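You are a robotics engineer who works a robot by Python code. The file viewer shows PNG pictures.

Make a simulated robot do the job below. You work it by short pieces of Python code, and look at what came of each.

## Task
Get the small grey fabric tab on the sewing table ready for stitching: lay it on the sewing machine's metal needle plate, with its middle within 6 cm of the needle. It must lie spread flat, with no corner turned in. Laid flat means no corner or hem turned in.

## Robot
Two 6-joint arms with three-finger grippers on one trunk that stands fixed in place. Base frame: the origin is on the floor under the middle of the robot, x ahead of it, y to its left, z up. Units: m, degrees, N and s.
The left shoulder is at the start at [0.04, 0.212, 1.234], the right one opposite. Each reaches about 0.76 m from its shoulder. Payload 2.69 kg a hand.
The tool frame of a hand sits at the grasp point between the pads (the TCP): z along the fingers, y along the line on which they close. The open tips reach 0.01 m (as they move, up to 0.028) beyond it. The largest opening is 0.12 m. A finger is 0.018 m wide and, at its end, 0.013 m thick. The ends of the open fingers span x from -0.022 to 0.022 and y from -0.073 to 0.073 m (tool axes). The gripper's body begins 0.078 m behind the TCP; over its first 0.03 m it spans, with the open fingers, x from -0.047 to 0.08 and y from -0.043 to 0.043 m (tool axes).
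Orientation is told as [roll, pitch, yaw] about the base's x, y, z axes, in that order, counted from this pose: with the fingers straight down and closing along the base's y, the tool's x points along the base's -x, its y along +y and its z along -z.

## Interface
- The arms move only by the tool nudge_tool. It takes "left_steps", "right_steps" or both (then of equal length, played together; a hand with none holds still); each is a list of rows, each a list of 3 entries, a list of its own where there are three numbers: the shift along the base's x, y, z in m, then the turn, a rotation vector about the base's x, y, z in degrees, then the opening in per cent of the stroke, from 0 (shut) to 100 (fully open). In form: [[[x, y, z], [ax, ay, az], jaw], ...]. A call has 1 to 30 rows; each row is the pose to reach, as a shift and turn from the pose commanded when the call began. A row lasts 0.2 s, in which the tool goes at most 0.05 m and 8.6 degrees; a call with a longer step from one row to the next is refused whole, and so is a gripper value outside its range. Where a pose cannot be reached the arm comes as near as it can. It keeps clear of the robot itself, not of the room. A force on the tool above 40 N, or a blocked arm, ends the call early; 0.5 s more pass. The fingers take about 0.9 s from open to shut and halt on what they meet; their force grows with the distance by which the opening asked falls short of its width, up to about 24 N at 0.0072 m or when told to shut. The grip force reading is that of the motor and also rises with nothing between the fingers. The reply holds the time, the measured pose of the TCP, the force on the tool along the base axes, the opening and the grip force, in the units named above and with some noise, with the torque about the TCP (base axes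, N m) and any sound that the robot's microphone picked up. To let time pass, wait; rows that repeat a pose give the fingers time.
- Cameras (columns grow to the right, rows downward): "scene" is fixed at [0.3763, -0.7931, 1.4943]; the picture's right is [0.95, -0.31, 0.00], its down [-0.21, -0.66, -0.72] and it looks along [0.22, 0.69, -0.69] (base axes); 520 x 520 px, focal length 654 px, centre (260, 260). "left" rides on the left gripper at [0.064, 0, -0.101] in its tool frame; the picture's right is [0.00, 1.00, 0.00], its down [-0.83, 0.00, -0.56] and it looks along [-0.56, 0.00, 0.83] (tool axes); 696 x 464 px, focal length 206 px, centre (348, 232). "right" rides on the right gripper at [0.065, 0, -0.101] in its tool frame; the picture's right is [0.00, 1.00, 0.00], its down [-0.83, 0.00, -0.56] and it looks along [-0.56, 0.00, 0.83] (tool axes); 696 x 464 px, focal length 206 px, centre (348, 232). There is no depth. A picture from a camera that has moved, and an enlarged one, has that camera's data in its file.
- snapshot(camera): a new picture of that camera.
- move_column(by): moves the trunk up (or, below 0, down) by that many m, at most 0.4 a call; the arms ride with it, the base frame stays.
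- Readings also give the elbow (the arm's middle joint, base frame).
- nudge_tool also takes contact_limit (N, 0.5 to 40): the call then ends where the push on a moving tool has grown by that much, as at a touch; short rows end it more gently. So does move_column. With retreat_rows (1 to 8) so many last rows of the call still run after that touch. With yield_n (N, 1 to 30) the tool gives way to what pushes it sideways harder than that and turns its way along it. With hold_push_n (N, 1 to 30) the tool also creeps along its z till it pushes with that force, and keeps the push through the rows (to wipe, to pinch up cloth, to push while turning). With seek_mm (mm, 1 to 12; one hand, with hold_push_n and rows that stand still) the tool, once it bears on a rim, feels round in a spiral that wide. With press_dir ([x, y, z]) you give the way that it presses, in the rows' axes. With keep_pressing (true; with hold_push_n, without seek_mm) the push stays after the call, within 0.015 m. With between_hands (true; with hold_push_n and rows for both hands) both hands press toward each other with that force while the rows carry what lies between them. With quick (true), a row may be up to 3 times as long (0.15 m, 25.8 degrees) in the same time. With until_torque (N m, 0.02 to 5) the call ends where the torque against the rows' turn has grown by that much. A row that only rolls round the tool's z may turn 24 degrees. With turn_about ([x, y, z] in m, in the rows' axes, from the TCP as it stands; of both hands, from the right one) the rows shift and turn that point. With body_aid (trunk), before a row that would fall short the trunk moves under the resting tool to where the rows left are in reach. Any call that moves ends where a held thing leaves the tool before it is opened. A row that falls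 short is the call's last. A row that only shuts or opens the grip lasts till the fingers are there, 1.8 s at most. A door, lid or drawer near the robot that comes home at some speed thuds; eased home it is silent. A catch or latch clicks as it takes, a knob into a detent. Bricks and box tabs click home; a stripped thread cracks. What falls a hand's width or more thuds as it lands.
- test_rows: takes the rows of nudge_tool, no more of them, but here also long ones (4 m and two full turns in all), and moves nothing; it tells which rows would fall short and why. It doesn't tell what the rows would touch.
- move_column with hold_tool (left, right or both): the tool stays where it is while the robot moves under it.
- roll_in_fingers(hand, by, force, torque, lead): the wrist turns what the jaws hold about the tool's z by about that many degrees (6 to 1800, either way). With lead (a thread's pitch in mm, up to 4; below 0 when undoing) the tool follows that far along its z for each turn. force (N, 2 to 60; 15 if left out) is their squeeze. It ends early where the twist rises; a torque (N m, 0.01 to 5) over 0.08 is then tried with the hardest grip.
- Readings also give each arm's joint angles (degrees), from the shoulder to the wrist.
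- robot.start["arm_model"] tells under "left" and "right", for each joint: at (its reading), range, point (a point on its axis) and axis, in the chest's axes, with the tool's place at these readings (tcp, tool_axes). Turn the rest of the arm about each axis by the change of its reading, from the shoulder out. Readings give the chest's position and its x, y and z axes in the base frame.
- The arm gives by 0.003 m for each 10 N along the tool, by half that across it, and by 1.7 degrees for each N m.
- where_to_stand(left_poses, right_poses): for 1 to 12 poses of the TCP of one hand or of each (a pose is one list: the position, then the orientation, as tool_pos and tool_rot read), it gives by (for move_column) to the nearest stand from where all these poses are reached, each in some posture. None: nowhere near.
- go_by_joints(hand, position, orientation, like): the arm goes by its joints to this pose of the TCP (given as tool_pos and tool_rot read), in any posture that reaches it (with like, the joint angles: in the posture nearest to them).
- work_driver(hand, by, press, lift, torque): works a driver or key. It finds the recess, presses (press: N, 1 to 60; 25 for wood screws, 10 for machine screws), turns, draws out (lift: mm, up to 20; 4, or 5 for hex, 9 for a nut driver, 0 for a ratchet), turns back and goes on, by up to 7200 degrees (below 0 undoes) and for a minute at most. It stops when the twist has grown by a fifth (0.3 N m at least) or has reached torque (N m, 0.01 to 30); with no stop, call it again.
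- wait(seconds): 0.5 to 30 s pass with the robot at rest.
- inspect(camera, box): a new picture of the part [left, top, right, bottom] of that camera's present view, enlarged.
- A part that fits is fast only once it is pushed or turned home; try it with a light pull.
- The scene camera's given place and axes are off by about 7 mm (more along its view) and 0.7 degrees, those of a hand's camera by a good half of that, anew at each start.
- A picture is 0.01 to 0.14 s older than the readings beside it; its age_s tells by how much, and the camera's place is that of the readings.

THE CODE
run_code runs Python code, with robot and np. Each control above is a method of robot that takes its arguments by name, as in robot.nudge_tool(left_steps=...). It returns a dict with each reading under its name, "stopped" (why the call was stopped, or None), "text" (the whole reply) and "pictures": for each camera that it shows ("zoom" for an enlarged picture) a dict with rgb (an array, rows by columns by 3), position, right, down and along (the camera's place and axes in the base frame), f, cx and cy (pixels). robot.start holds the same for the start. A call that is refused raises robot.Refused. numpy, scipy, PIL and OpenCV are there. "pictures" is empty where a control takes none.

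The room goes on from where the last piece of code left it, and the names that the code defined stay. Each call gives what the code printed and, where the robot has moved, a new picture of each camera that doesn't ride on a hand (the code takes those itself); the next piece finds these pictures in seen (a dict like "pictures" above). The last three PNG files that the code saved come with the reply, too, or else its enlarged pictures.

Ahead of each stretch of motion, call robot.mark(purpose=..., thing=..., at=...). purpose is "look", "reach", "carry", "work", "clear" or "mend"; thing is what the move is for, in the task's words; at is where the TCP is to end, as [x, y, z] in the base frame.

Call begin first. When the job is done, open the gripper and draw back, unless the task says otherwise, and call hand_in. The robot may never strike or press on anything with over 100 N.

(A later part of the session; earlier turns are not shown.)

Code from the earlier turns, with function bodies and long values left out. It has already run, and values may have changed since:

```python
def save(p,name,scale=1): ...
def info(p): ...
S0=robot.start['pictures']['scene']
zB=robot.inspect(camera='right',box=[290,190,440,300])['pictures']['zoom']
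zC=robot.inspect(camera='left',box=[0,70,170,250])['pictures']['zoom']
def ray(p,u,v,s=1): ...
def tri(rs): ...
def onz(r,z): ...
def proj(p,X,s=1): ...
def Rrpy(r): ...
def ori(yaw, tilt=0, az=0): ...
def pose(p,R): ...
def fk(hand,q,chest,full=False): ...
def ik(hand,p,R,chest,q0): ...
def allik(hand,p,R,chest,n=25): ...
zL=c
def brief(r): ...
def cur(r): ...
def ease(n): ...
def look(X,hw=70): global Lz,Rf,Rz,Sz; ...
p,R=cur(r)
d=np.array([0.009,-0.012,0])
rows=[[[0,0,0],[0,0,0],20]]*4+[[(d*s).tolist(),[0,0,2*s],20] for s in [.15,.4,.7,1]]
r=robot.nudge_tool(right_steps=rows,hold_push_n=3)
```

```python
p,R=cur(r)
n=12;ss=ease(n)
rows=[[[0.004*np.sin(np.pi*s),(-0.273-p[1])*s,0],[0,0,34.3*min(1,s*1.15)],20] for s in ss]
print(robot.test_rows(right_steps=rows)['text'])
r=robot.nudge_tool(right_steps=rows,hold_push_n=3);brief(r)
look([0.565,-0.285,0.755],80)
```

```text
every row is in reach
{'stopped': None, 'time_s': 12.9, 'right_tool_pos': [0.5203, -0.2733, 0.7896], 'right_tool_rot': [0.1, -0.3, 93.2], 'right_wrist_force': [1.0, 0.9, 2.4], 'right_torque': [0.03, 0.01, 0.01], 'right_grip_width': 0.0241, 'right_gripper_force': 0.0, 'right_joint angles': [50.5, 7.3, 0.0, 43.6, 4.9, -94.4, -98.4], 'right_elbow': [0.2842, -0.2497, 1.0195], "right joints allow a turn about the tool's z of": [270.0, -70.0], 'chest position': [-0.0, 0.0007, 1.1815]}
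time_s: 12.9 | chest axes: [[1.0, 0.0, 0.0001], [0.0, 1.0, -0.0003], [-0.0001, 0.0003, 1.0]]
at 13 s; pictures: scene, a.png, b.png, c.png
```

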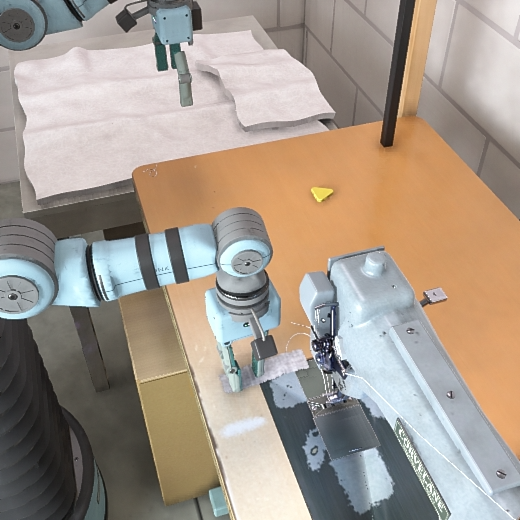

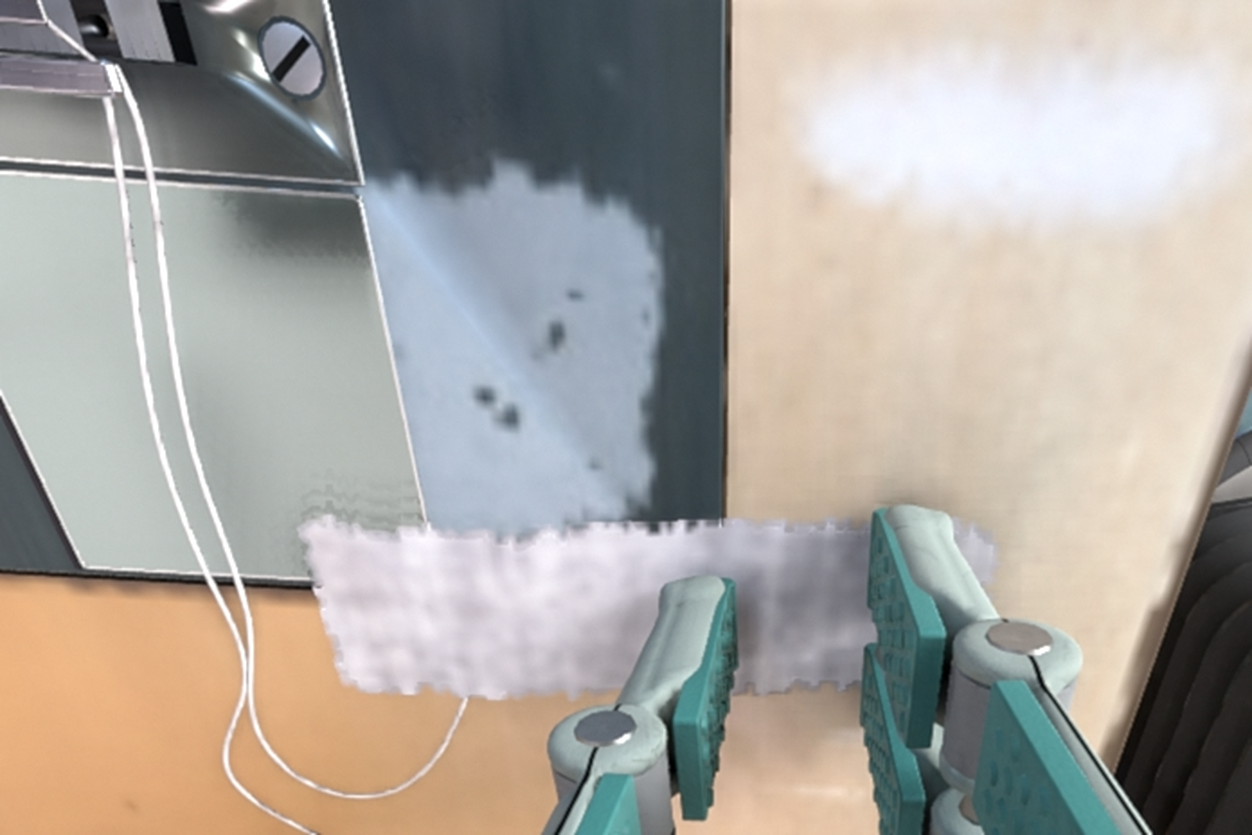

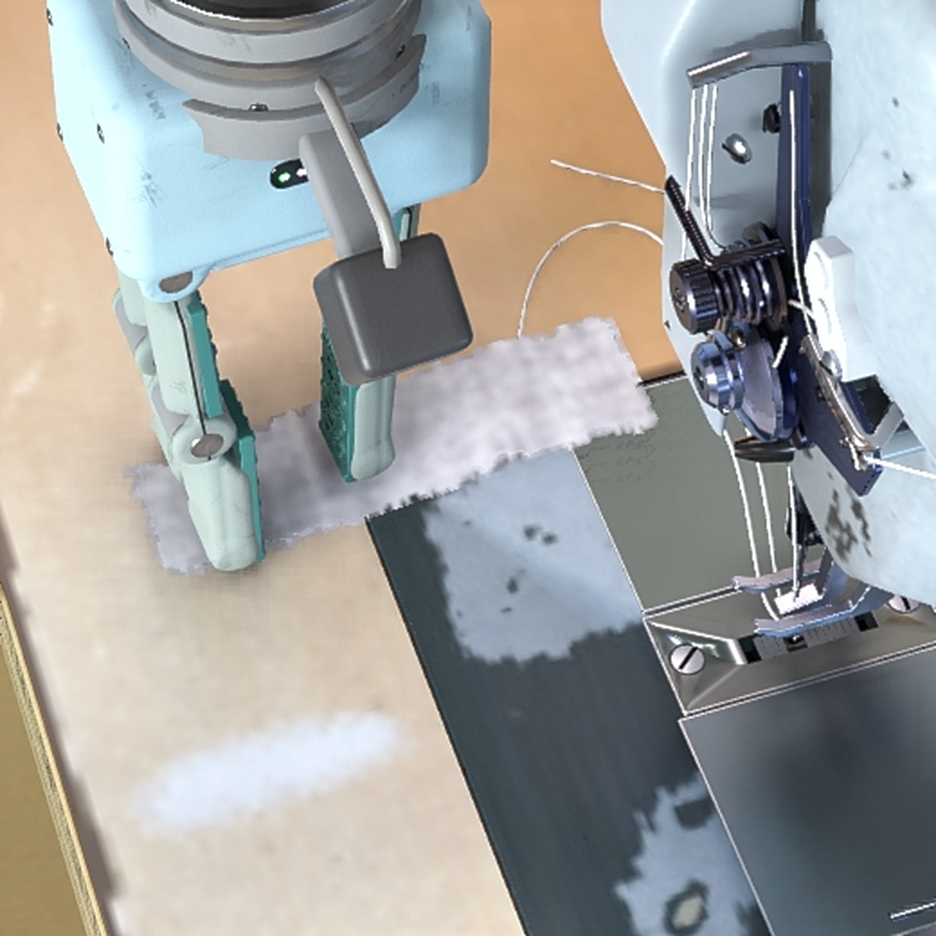

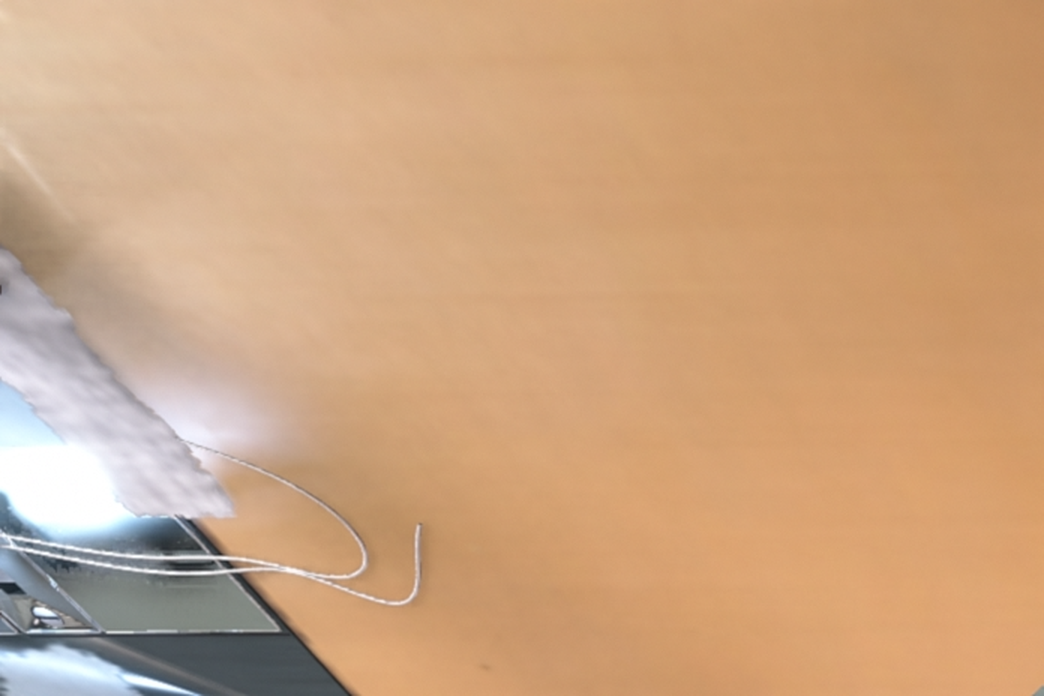

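```python
p,R=cur(r)
n=14;ss=ease(n)
rows=[]
for s in ss:
    t=min(1,s*1.1)
    Rt=ori(93.0,25*t,3.0)*ori(93.0).inv()
    rows.append([[0.046*s**1.3,-0.034*s,0],Rt.as_rotvec(degrees=True).tolist(),20])
r=robot.nudge_tool(right_steps=rows,hold_push_n=3,turn_about=[-0.023,-0.001,-0.029]);brief(r)
look([0.58,-0.32,0.755],80)
```

```text
{'stopped': None, 'time_s': 16.1, 'right_tool_pos': [0.5527, -0.3076, 0.7954], 'right_tool_rot': [-24.8, 0.0, 93.4], 'right_wrist_force': [-0.8, 0.5, 0.0], 'right_torque': [0.03, 0.02, -0.03], 'right_grip_width': 0.0241, 'right_gripper_force': 0.0, 'right_joint angles': [34.2, 14.6, 0.0, 69.3, 16.1, -79.5, -98.5], 'right_elbow': [0.2223, -0.2848, 0.9653], "right joints allow a turn about the tool's z of": [270.0, -70.0], 'chest position': [0.0004, 0.0004, 1.1815]}
time_s: 16.1 | chest axes: [[1.0, 0.0, -0.0003], [0.0, 1.0, 0.0], [0.0003, 0.0, 1.0]]
at 16 s; pictures: scene, a.png, b.png, c.png
```

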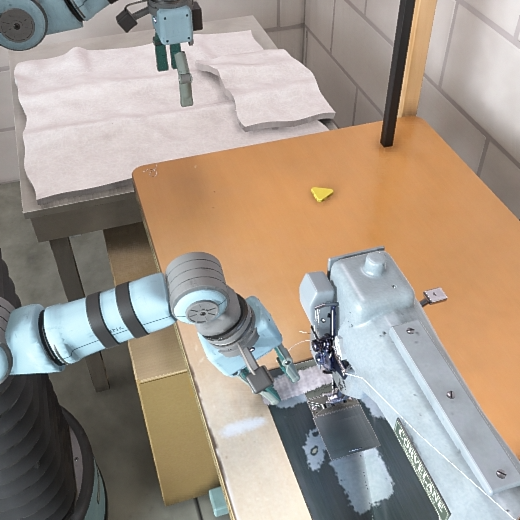

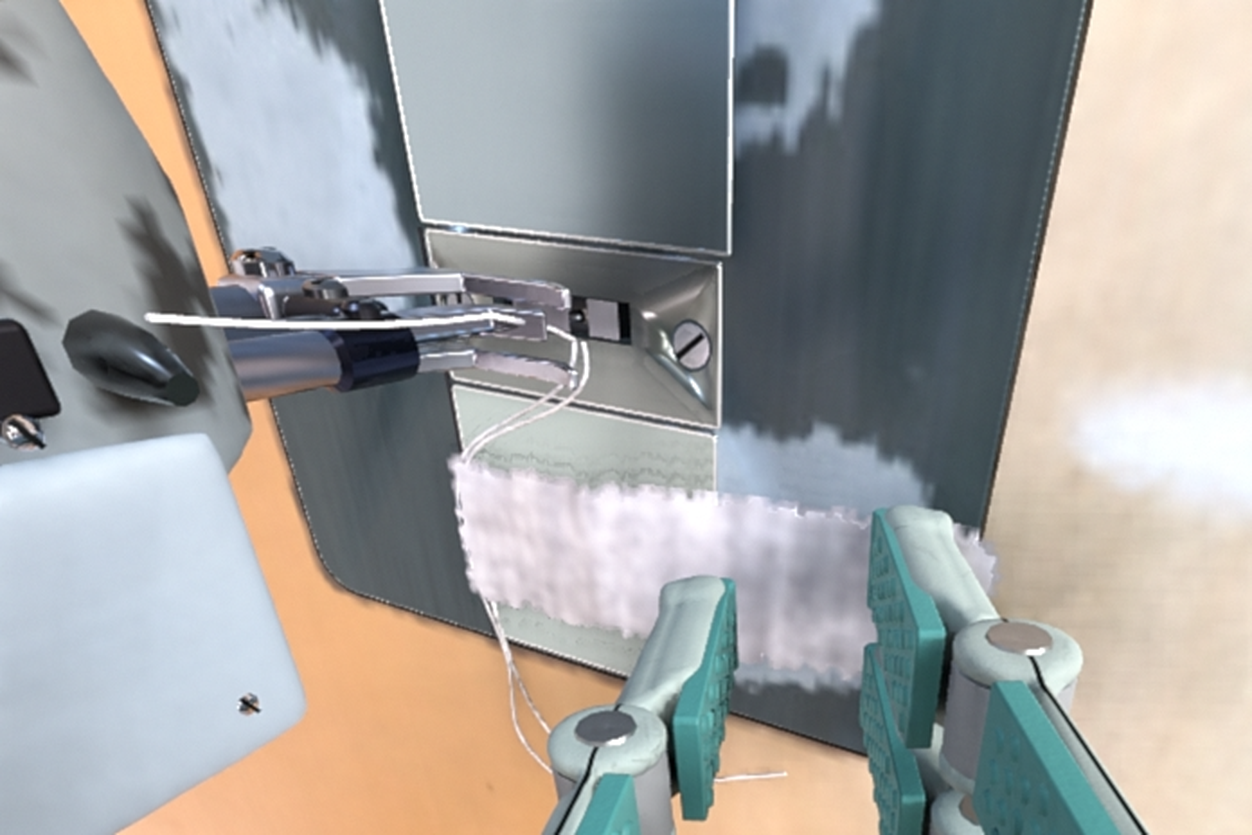

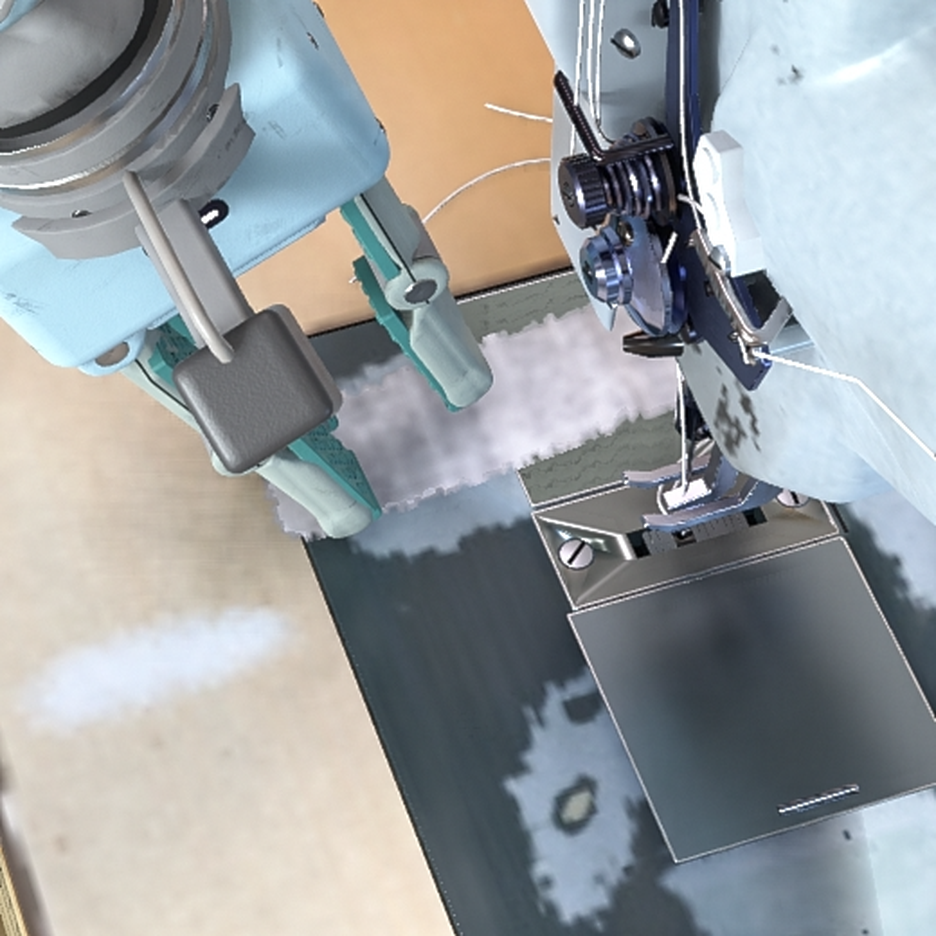

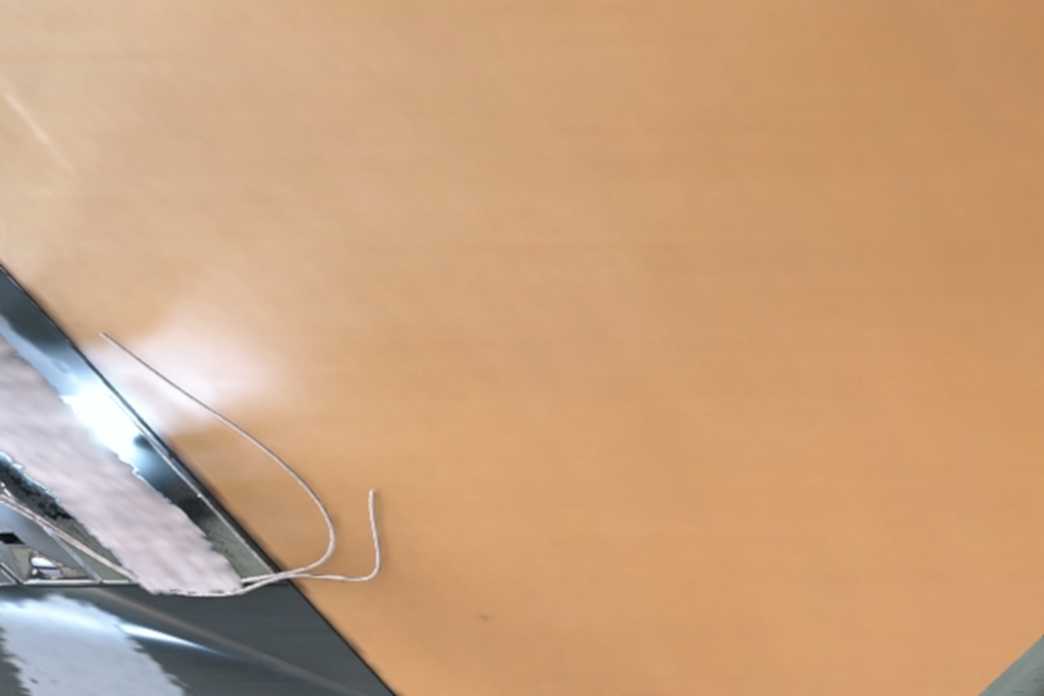

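```python
for k,(u,v) in {'end1':(103,333),'end2':(372,490),'bend':(200,594),'cross':(295,572)}.items(): print(k,onz(ray(Lz,u,v,1.5),.754))
print('old end2',onz(ray(zC,440,438,1.6),.754),'old cross',onz(ray(zC,375,497,1.6),.754),'old1 at tab',onz(ray(zC,428,414,1.6),.754))
for k,(u,v) in {'far-y':(452,460),'far+y':(472,592),'edge':(716,493),'near-y':(997,545),'hole':(579,317),'np near+y':(718,428),'np near-y':(720,263),'np far-y':(427,231),'np far+y':(452,380)}.items(): print(k,onz(ray(Rz,u,v,1.8),.756))
a=robot.inspect(camera='right',box=[225,90,345,215])['pictures']['zoom'];save(a,'a.png',2)
b=robot.inspect(camera='left',box=[0,170,75,245])['pictures']['zoom'];save(b,'b.png',2)
c=robot.inspect(camera='scene',box=[285,345,365,425])['pictures']['zoom'];save(c,'c.png',2)
```

```text
end1 [ 0.5753 -0.2598  0.754 ]
end2 [ 0.6251 -0.2187  0.754 ]
bend [ 0.6629 -0.305   0.754 ]
cross [ 0.6546 -0.2663  0.754 ]
old end2 [ 0.602  -0.2029  0.754 ] old cross [ 0.6278 -0.2483  0.754 ] old1 at tab [ 0.592  -0.2013  0.754 ]
far-y [ 0.6585 -0.3178  0.756 ]
far+y [ 0.6604 -0.2844  0.756 ]
edge [ 0.5895 -0.3235  0.756 ]
near-y [ 0.5339 -0.3252  0.756 ]
hole [ 0.6189 -0.3512  0.756 ]
np near+y [ 0.5891 -0.3359  0.756 ]
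np near-y [ 0.5887 -0.3625  0.756 ]
np far-y [ 0.6534 -0.3623  0.756 ]
np far+y [ 0.654  -0.3354  0.756 ]
at 16 s; pictures: a.png, b.png, c.png
```

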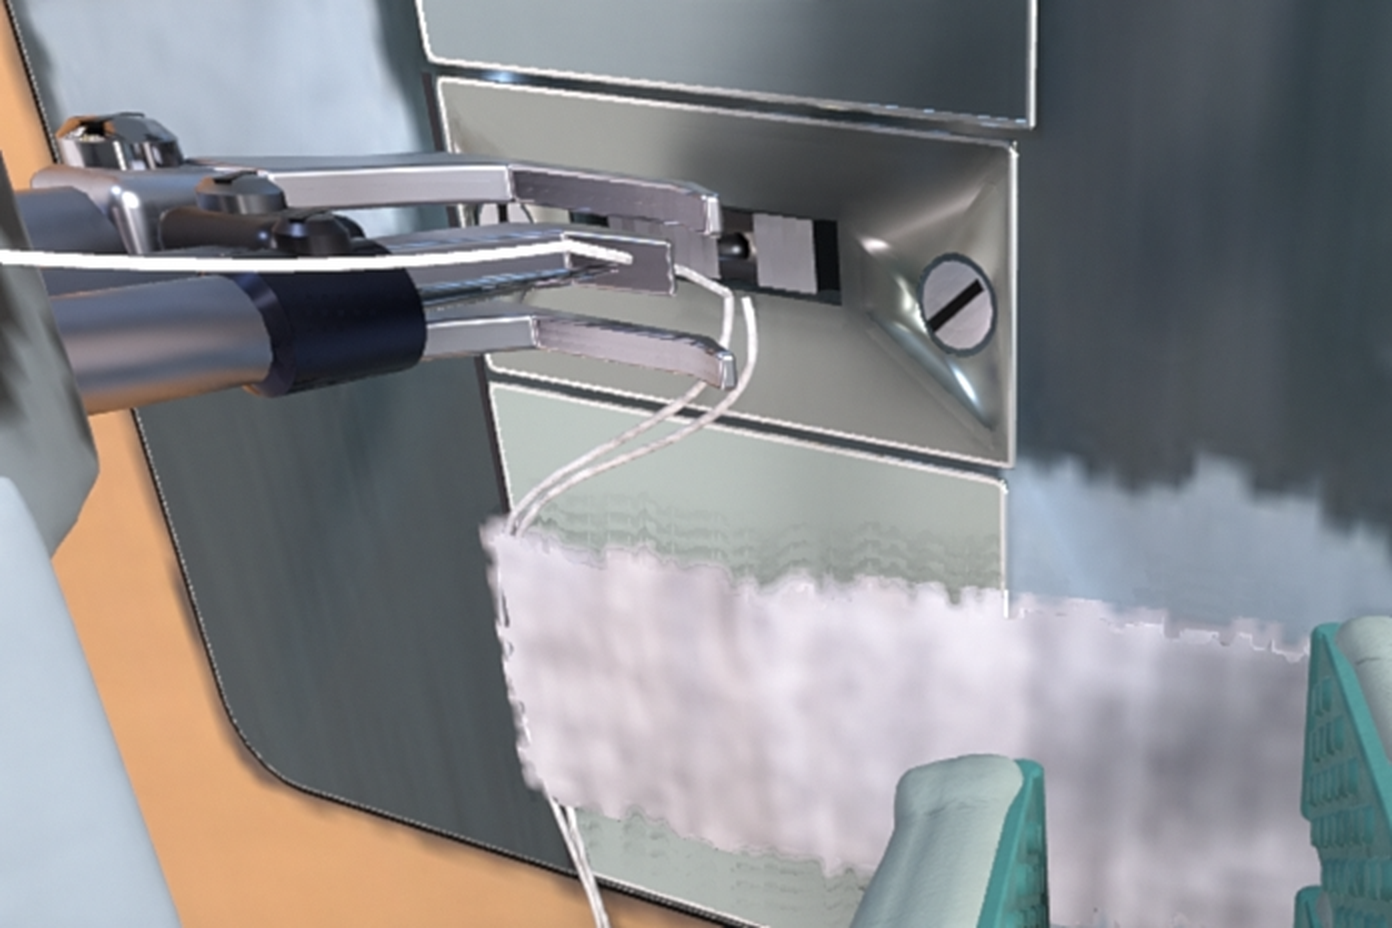

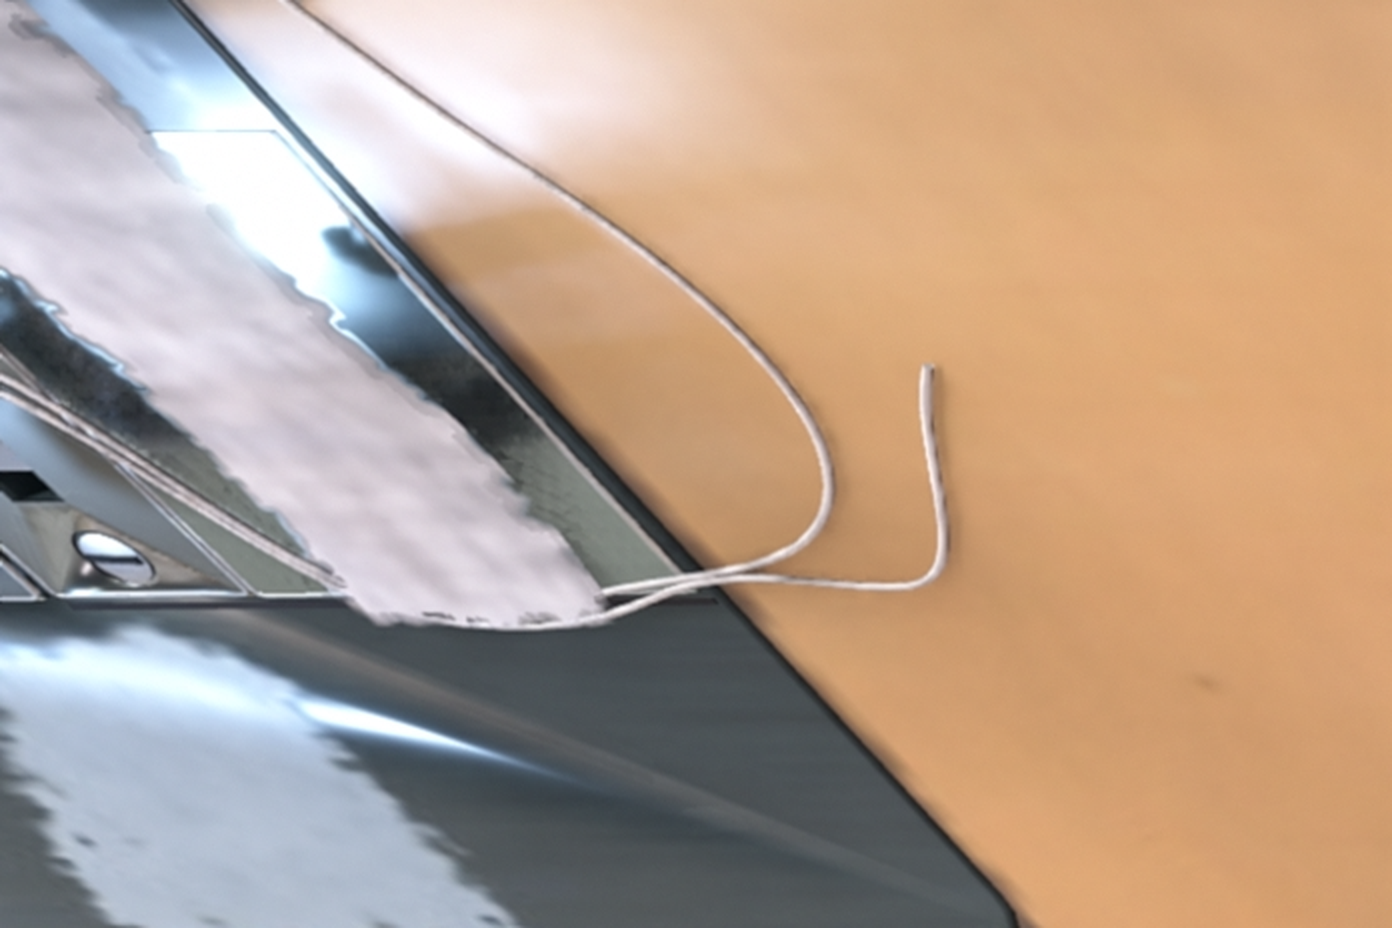

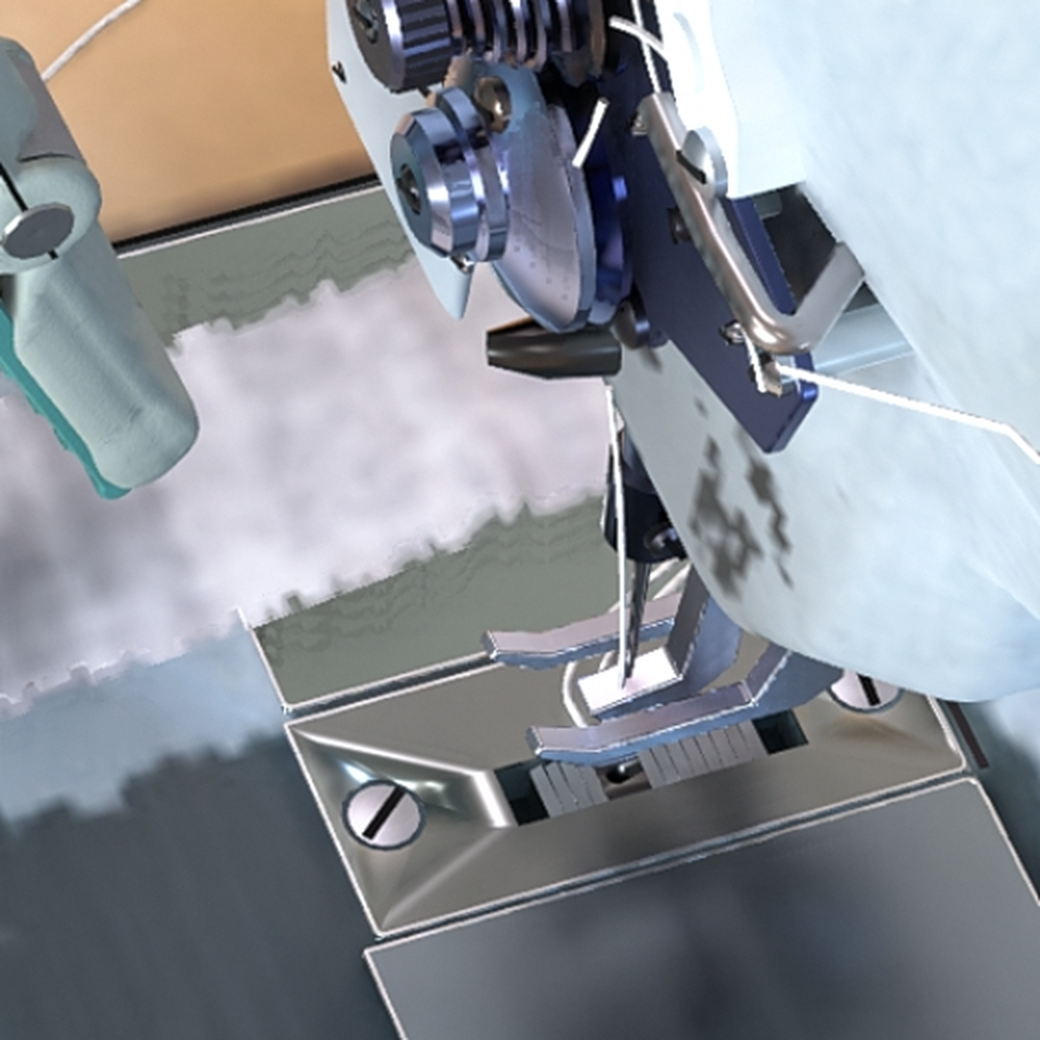

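```python
rows=[[[0,0,0],[0,0,0],20]]+[[[0.001*s,-0.028*s,0],[0,0,-2.0*s],20] for s in ease(8)]
r=robot.nudge_tool(right_steps=rows,hold_push_n=3,turn_about=[-0.009,0,-0.036]);brief(r)
look([0.595,-0.34,0.755],60)
```

```text
{'stopped': None, 'time_s': 18.1, 'right_tool_pos': [0.554, -0.3346, 0.7954], 'right_tool_rot': [-24.6, 0.2, 91.4], 'right_wrist_force': [-0.2, 0.1, 2.5], 'right_torque': [0.02, 0.07, 0.0], 'right_grip_width': 0.0236, 'right_gripper_force': 0.1, 'right_joint angles': [35.4, 17.4, 0.0, 65.8, 18.0, -77.7, -98.5], 'right_elbow': [0.2252, -0.3006, 0.973], "right joints allow a turn about the tool's z of": [270.0, -70.0], 'chest position': [-0.0, 0.0006, 1.1815]}
time_s: 18.1 | chest axes: [[1.0, 0.0, 0.0001], [0.0, 1.0, -0.0002], [-0.0001, 0.0002, 1.0]]
at 18 s; pictures: scene, a.png, b.png, c.png
```

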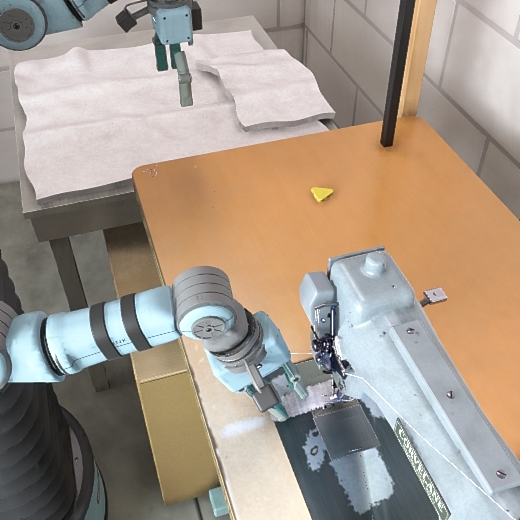

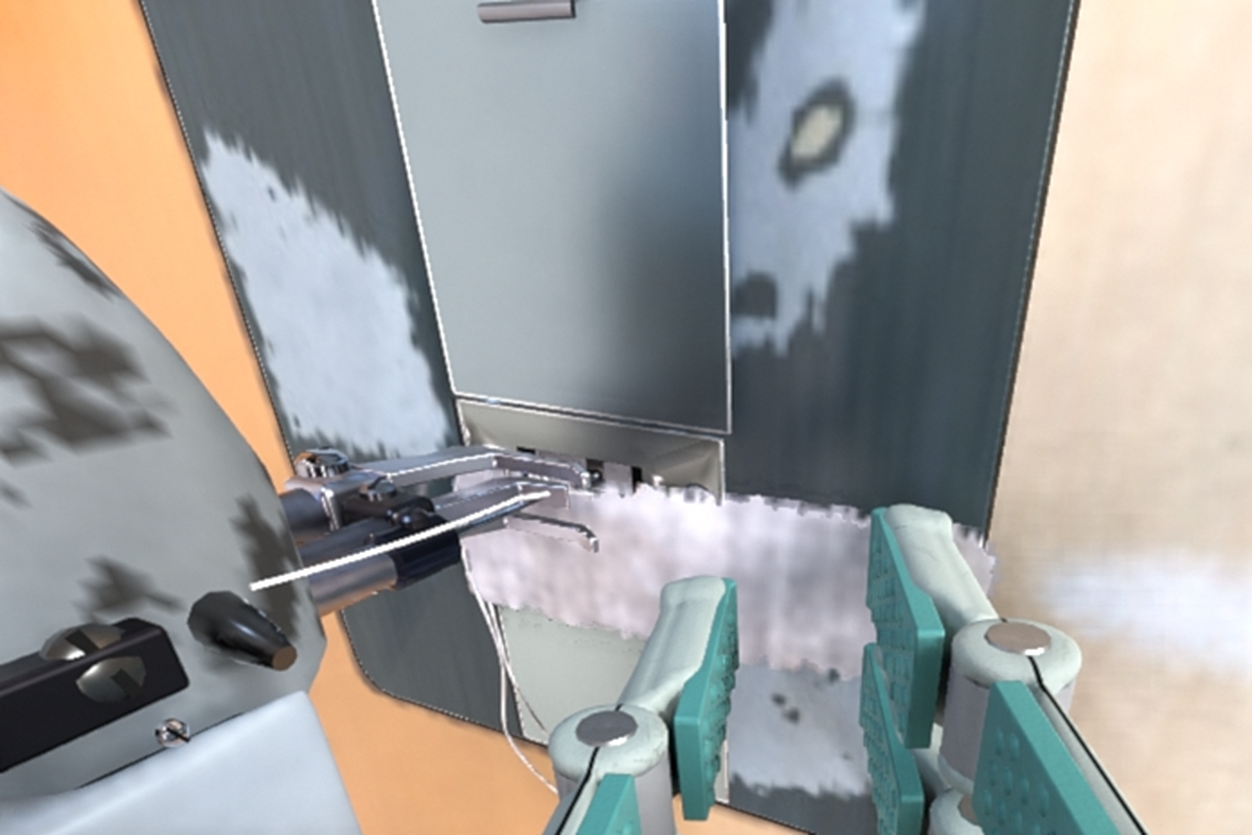

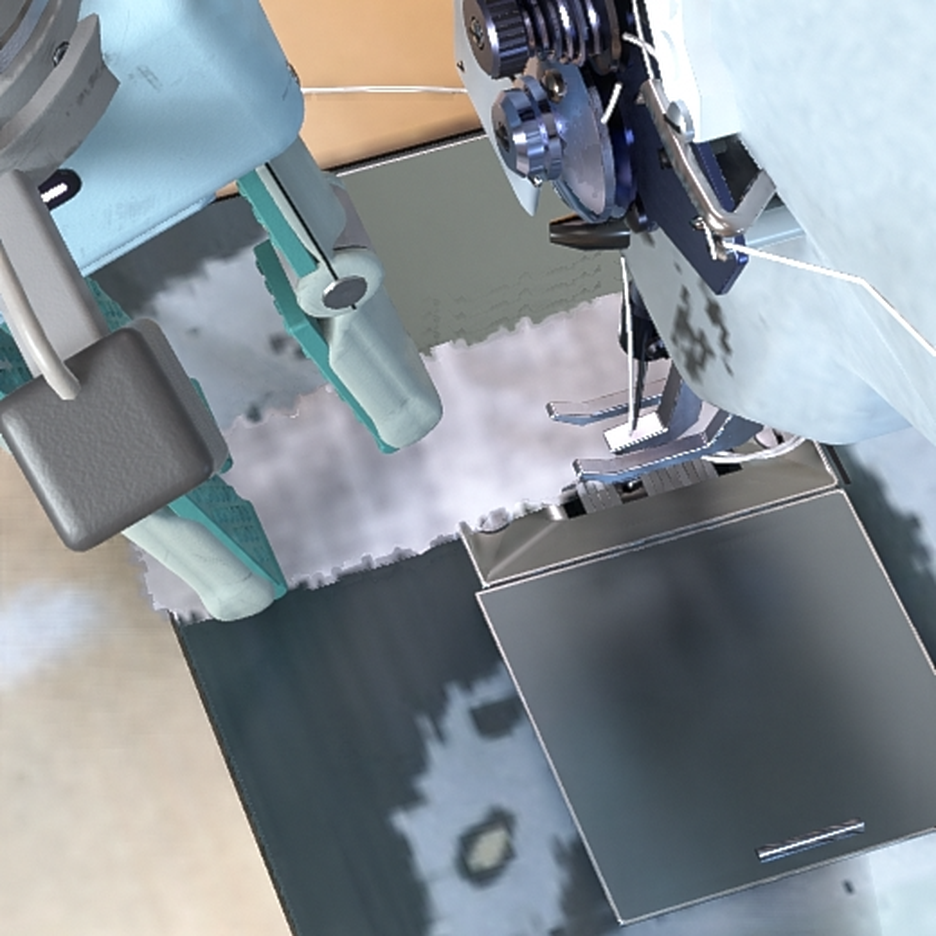

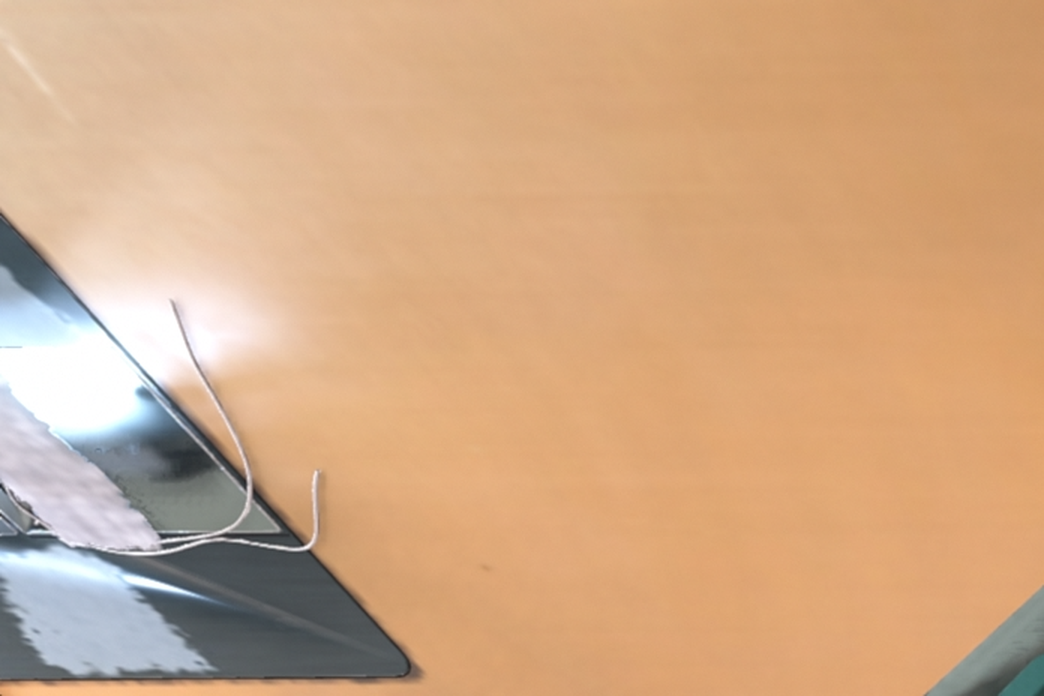

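```python
rows=[[[0.002*s,-0.013*s,0],[0,0,-1.0*s],20] for s in ease(5)]
r=robot.nudge_tool(right_steps=rows,hold_push_n=3,turn_about=[-0.009,0,-0.036]);brief(r)
look([0.595,-0.345,0.755],60)
```

```text
{'stopped': None, 'time_s': 19.5, 'right_tool_pos': [0.5553, -0.3483, 0.7945], 'right_tool_rot': [-25.0, 0.1, 90.3], 'right_wrist_force': [0.6, 1.0, 2.1], 'right_torque': [0.01, -0.05, 0.03], 'right_grip_width': 0.0236, 'right_gripper_force': 0.2, 'right_joint angles': [36.1, 18.9, 0.0, 63.8, 19.2, -76.3, -98.9], 'right_elbow': [0.2234, -0.3076, 0.9785], "right joints allow a turn about the tool's z of": [270.0, -70.0], 'chest position': [-0.0, 0.0006, 1.1815]}
time_s: 19.5 | chest axes: [[1.0, 0.0, 0.0001], [0.0, 1.0, -0.0002], [-0.0001, 0.0002, 1.0]]
at 20 s; pictures: scene, a.png, b.png, c.png
```

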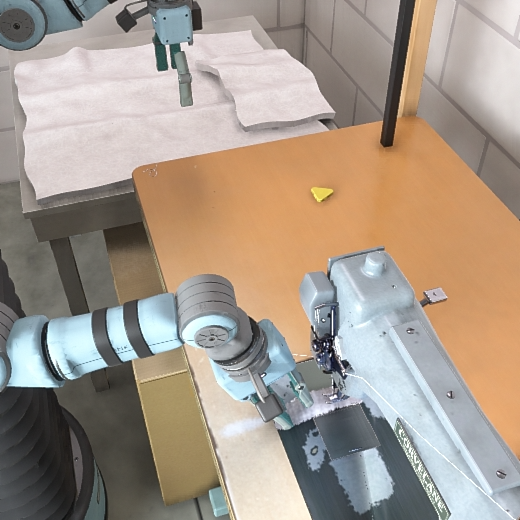

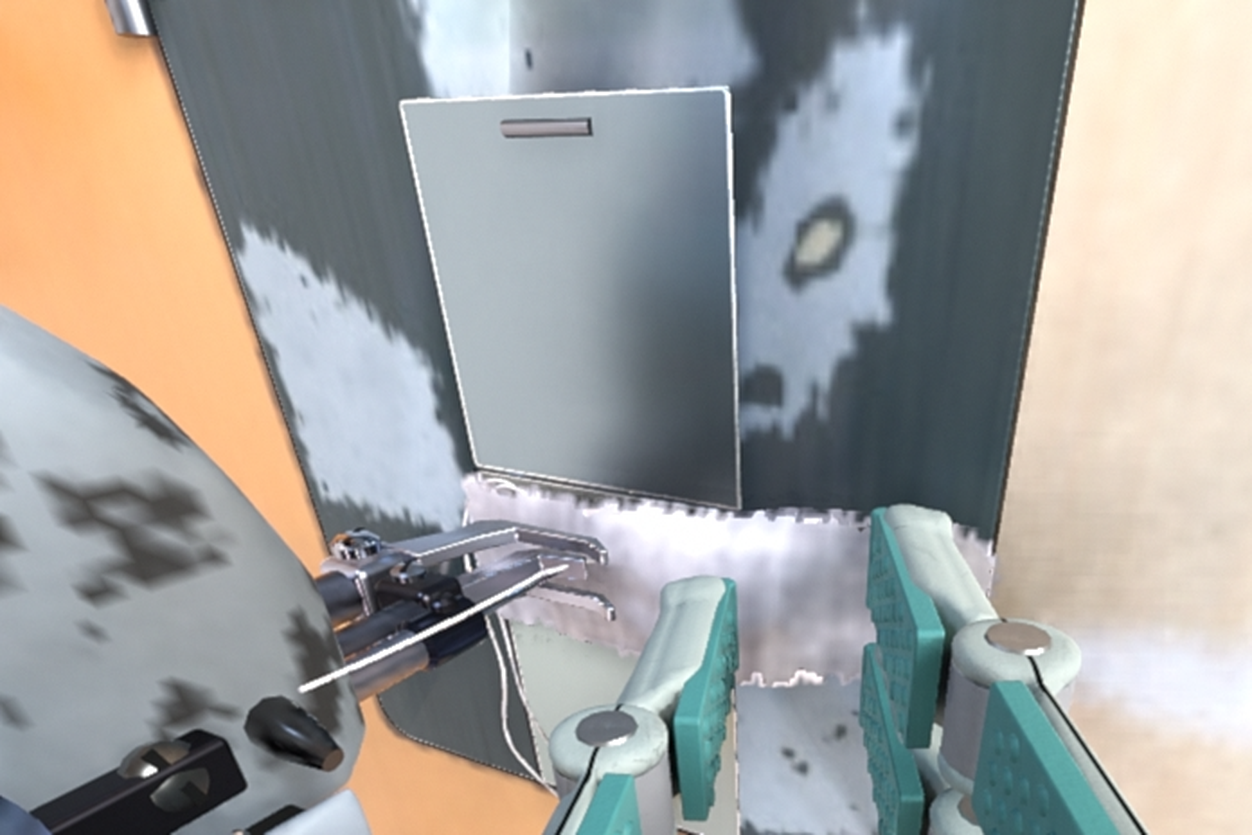

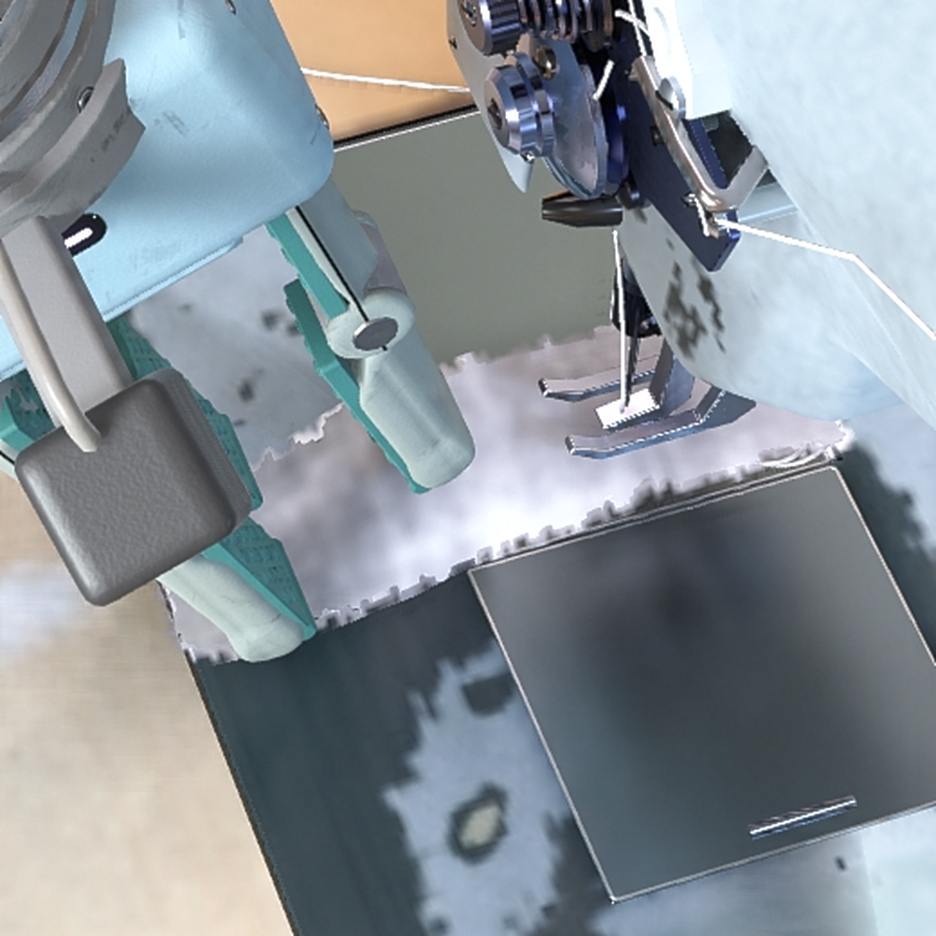

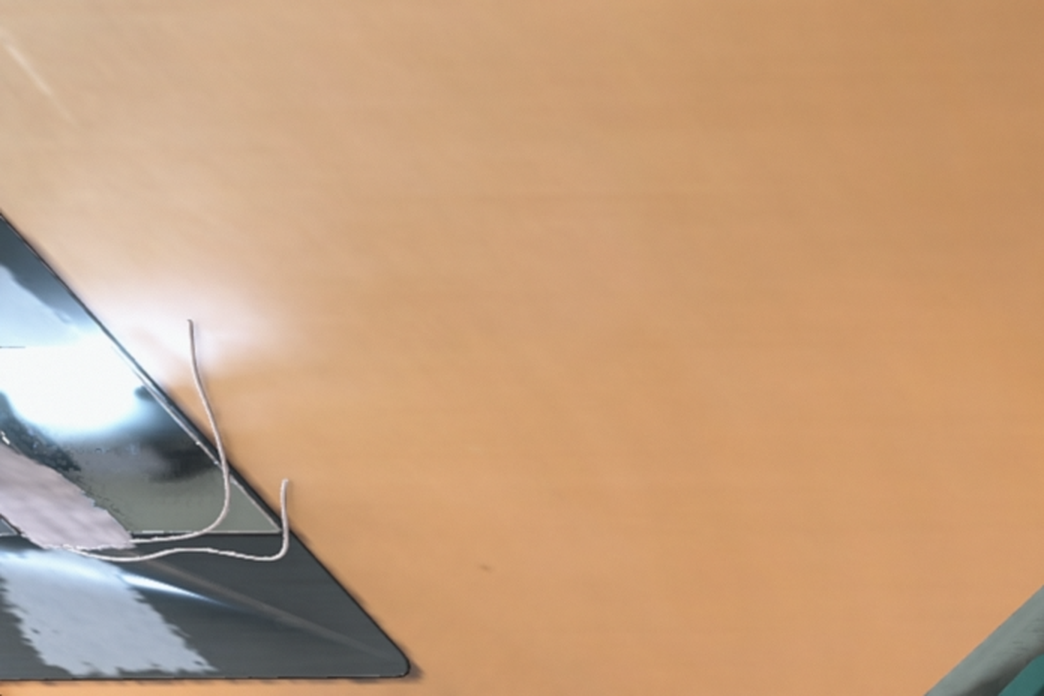

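```python
p,R=cur(r)
robot.mark(purpose='clear',thing='grey fabric tab',at=(p+[-0.115,0,0.10]).tolist())
path=[(0,0.004,20),(-0.003,0.013,20),(-0.013,0.028,20),(-0.033,0.046,28),(-0.058,0.064,48),(-0.083,0.080,72),(-0.102,0.092,94),(-0.112,0.098,100),(-0.115,0.10,100)]
rows=[[[a,0,b],[0,0,0],j] for a,b,j in path]
t=robot.test_rows(right_steps=rows)['text'];print(t)
if 'every row' in t:
    r=robot.nudge_tool(right_steps=rows);brief(r)
    Rf=robot.snapshot(camera='right')['pictures']['right'];u,v=proj(Rf,[0.598,-0.347,0.756])
    Rz=robot.inspect(camera='right',box=[int(u-60),int(v-40),int(u+60),int(v+40)])['pictures']['zoom'];save(Rz,'a.png',2)
    u,v=proj(S0,[0.598,-0.347,0.756]);Sz=robot.inspect(camera='scene',box=[int(u-55),int(v-55),int(u+55),int(v+55)])['pictures']['zoom'];save(Sz,'b.png',2)
    Lz=robot.inspect(camera='left',box=[0,185,70,250])['pictures']['zoom'];save(Lz,'c.png',1.6)
```

```text
every row is in reach
{'stopped': None, 'time_s': 21.6, 'right_tool_pos': [0.4381, -0.3494, 0.8945], 'right_tool_rot': [-25.2, 0.2, 90.3], 'right_wrist_force': [-0.2, -0.7, -0.9], 'right_torque': [0.02, 0.02, 0.03], 'right_grip_width': 0.1196, 'right_gripper_force': 0.2, 'right_joint angles': [19.0, 36.8, 0.0, 112.1, 37.3, -101.6, -77.1], 'right_elbow': [0.1469, -0.3899, 0.9689], "right joints allow a turn about the tool's z of": [250.0, -90.0], 'chest position': [0.0003, 0.0003, 1.1815]}
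time_s: 21.6 | chest axes: [[1.0, 0.0, -0.0001], [0.0, 1.0, 0.0001], [0.0001, -0.0001, 1.0]]
at 22 s; pictures: scene, a.png, b.png, c.png
```

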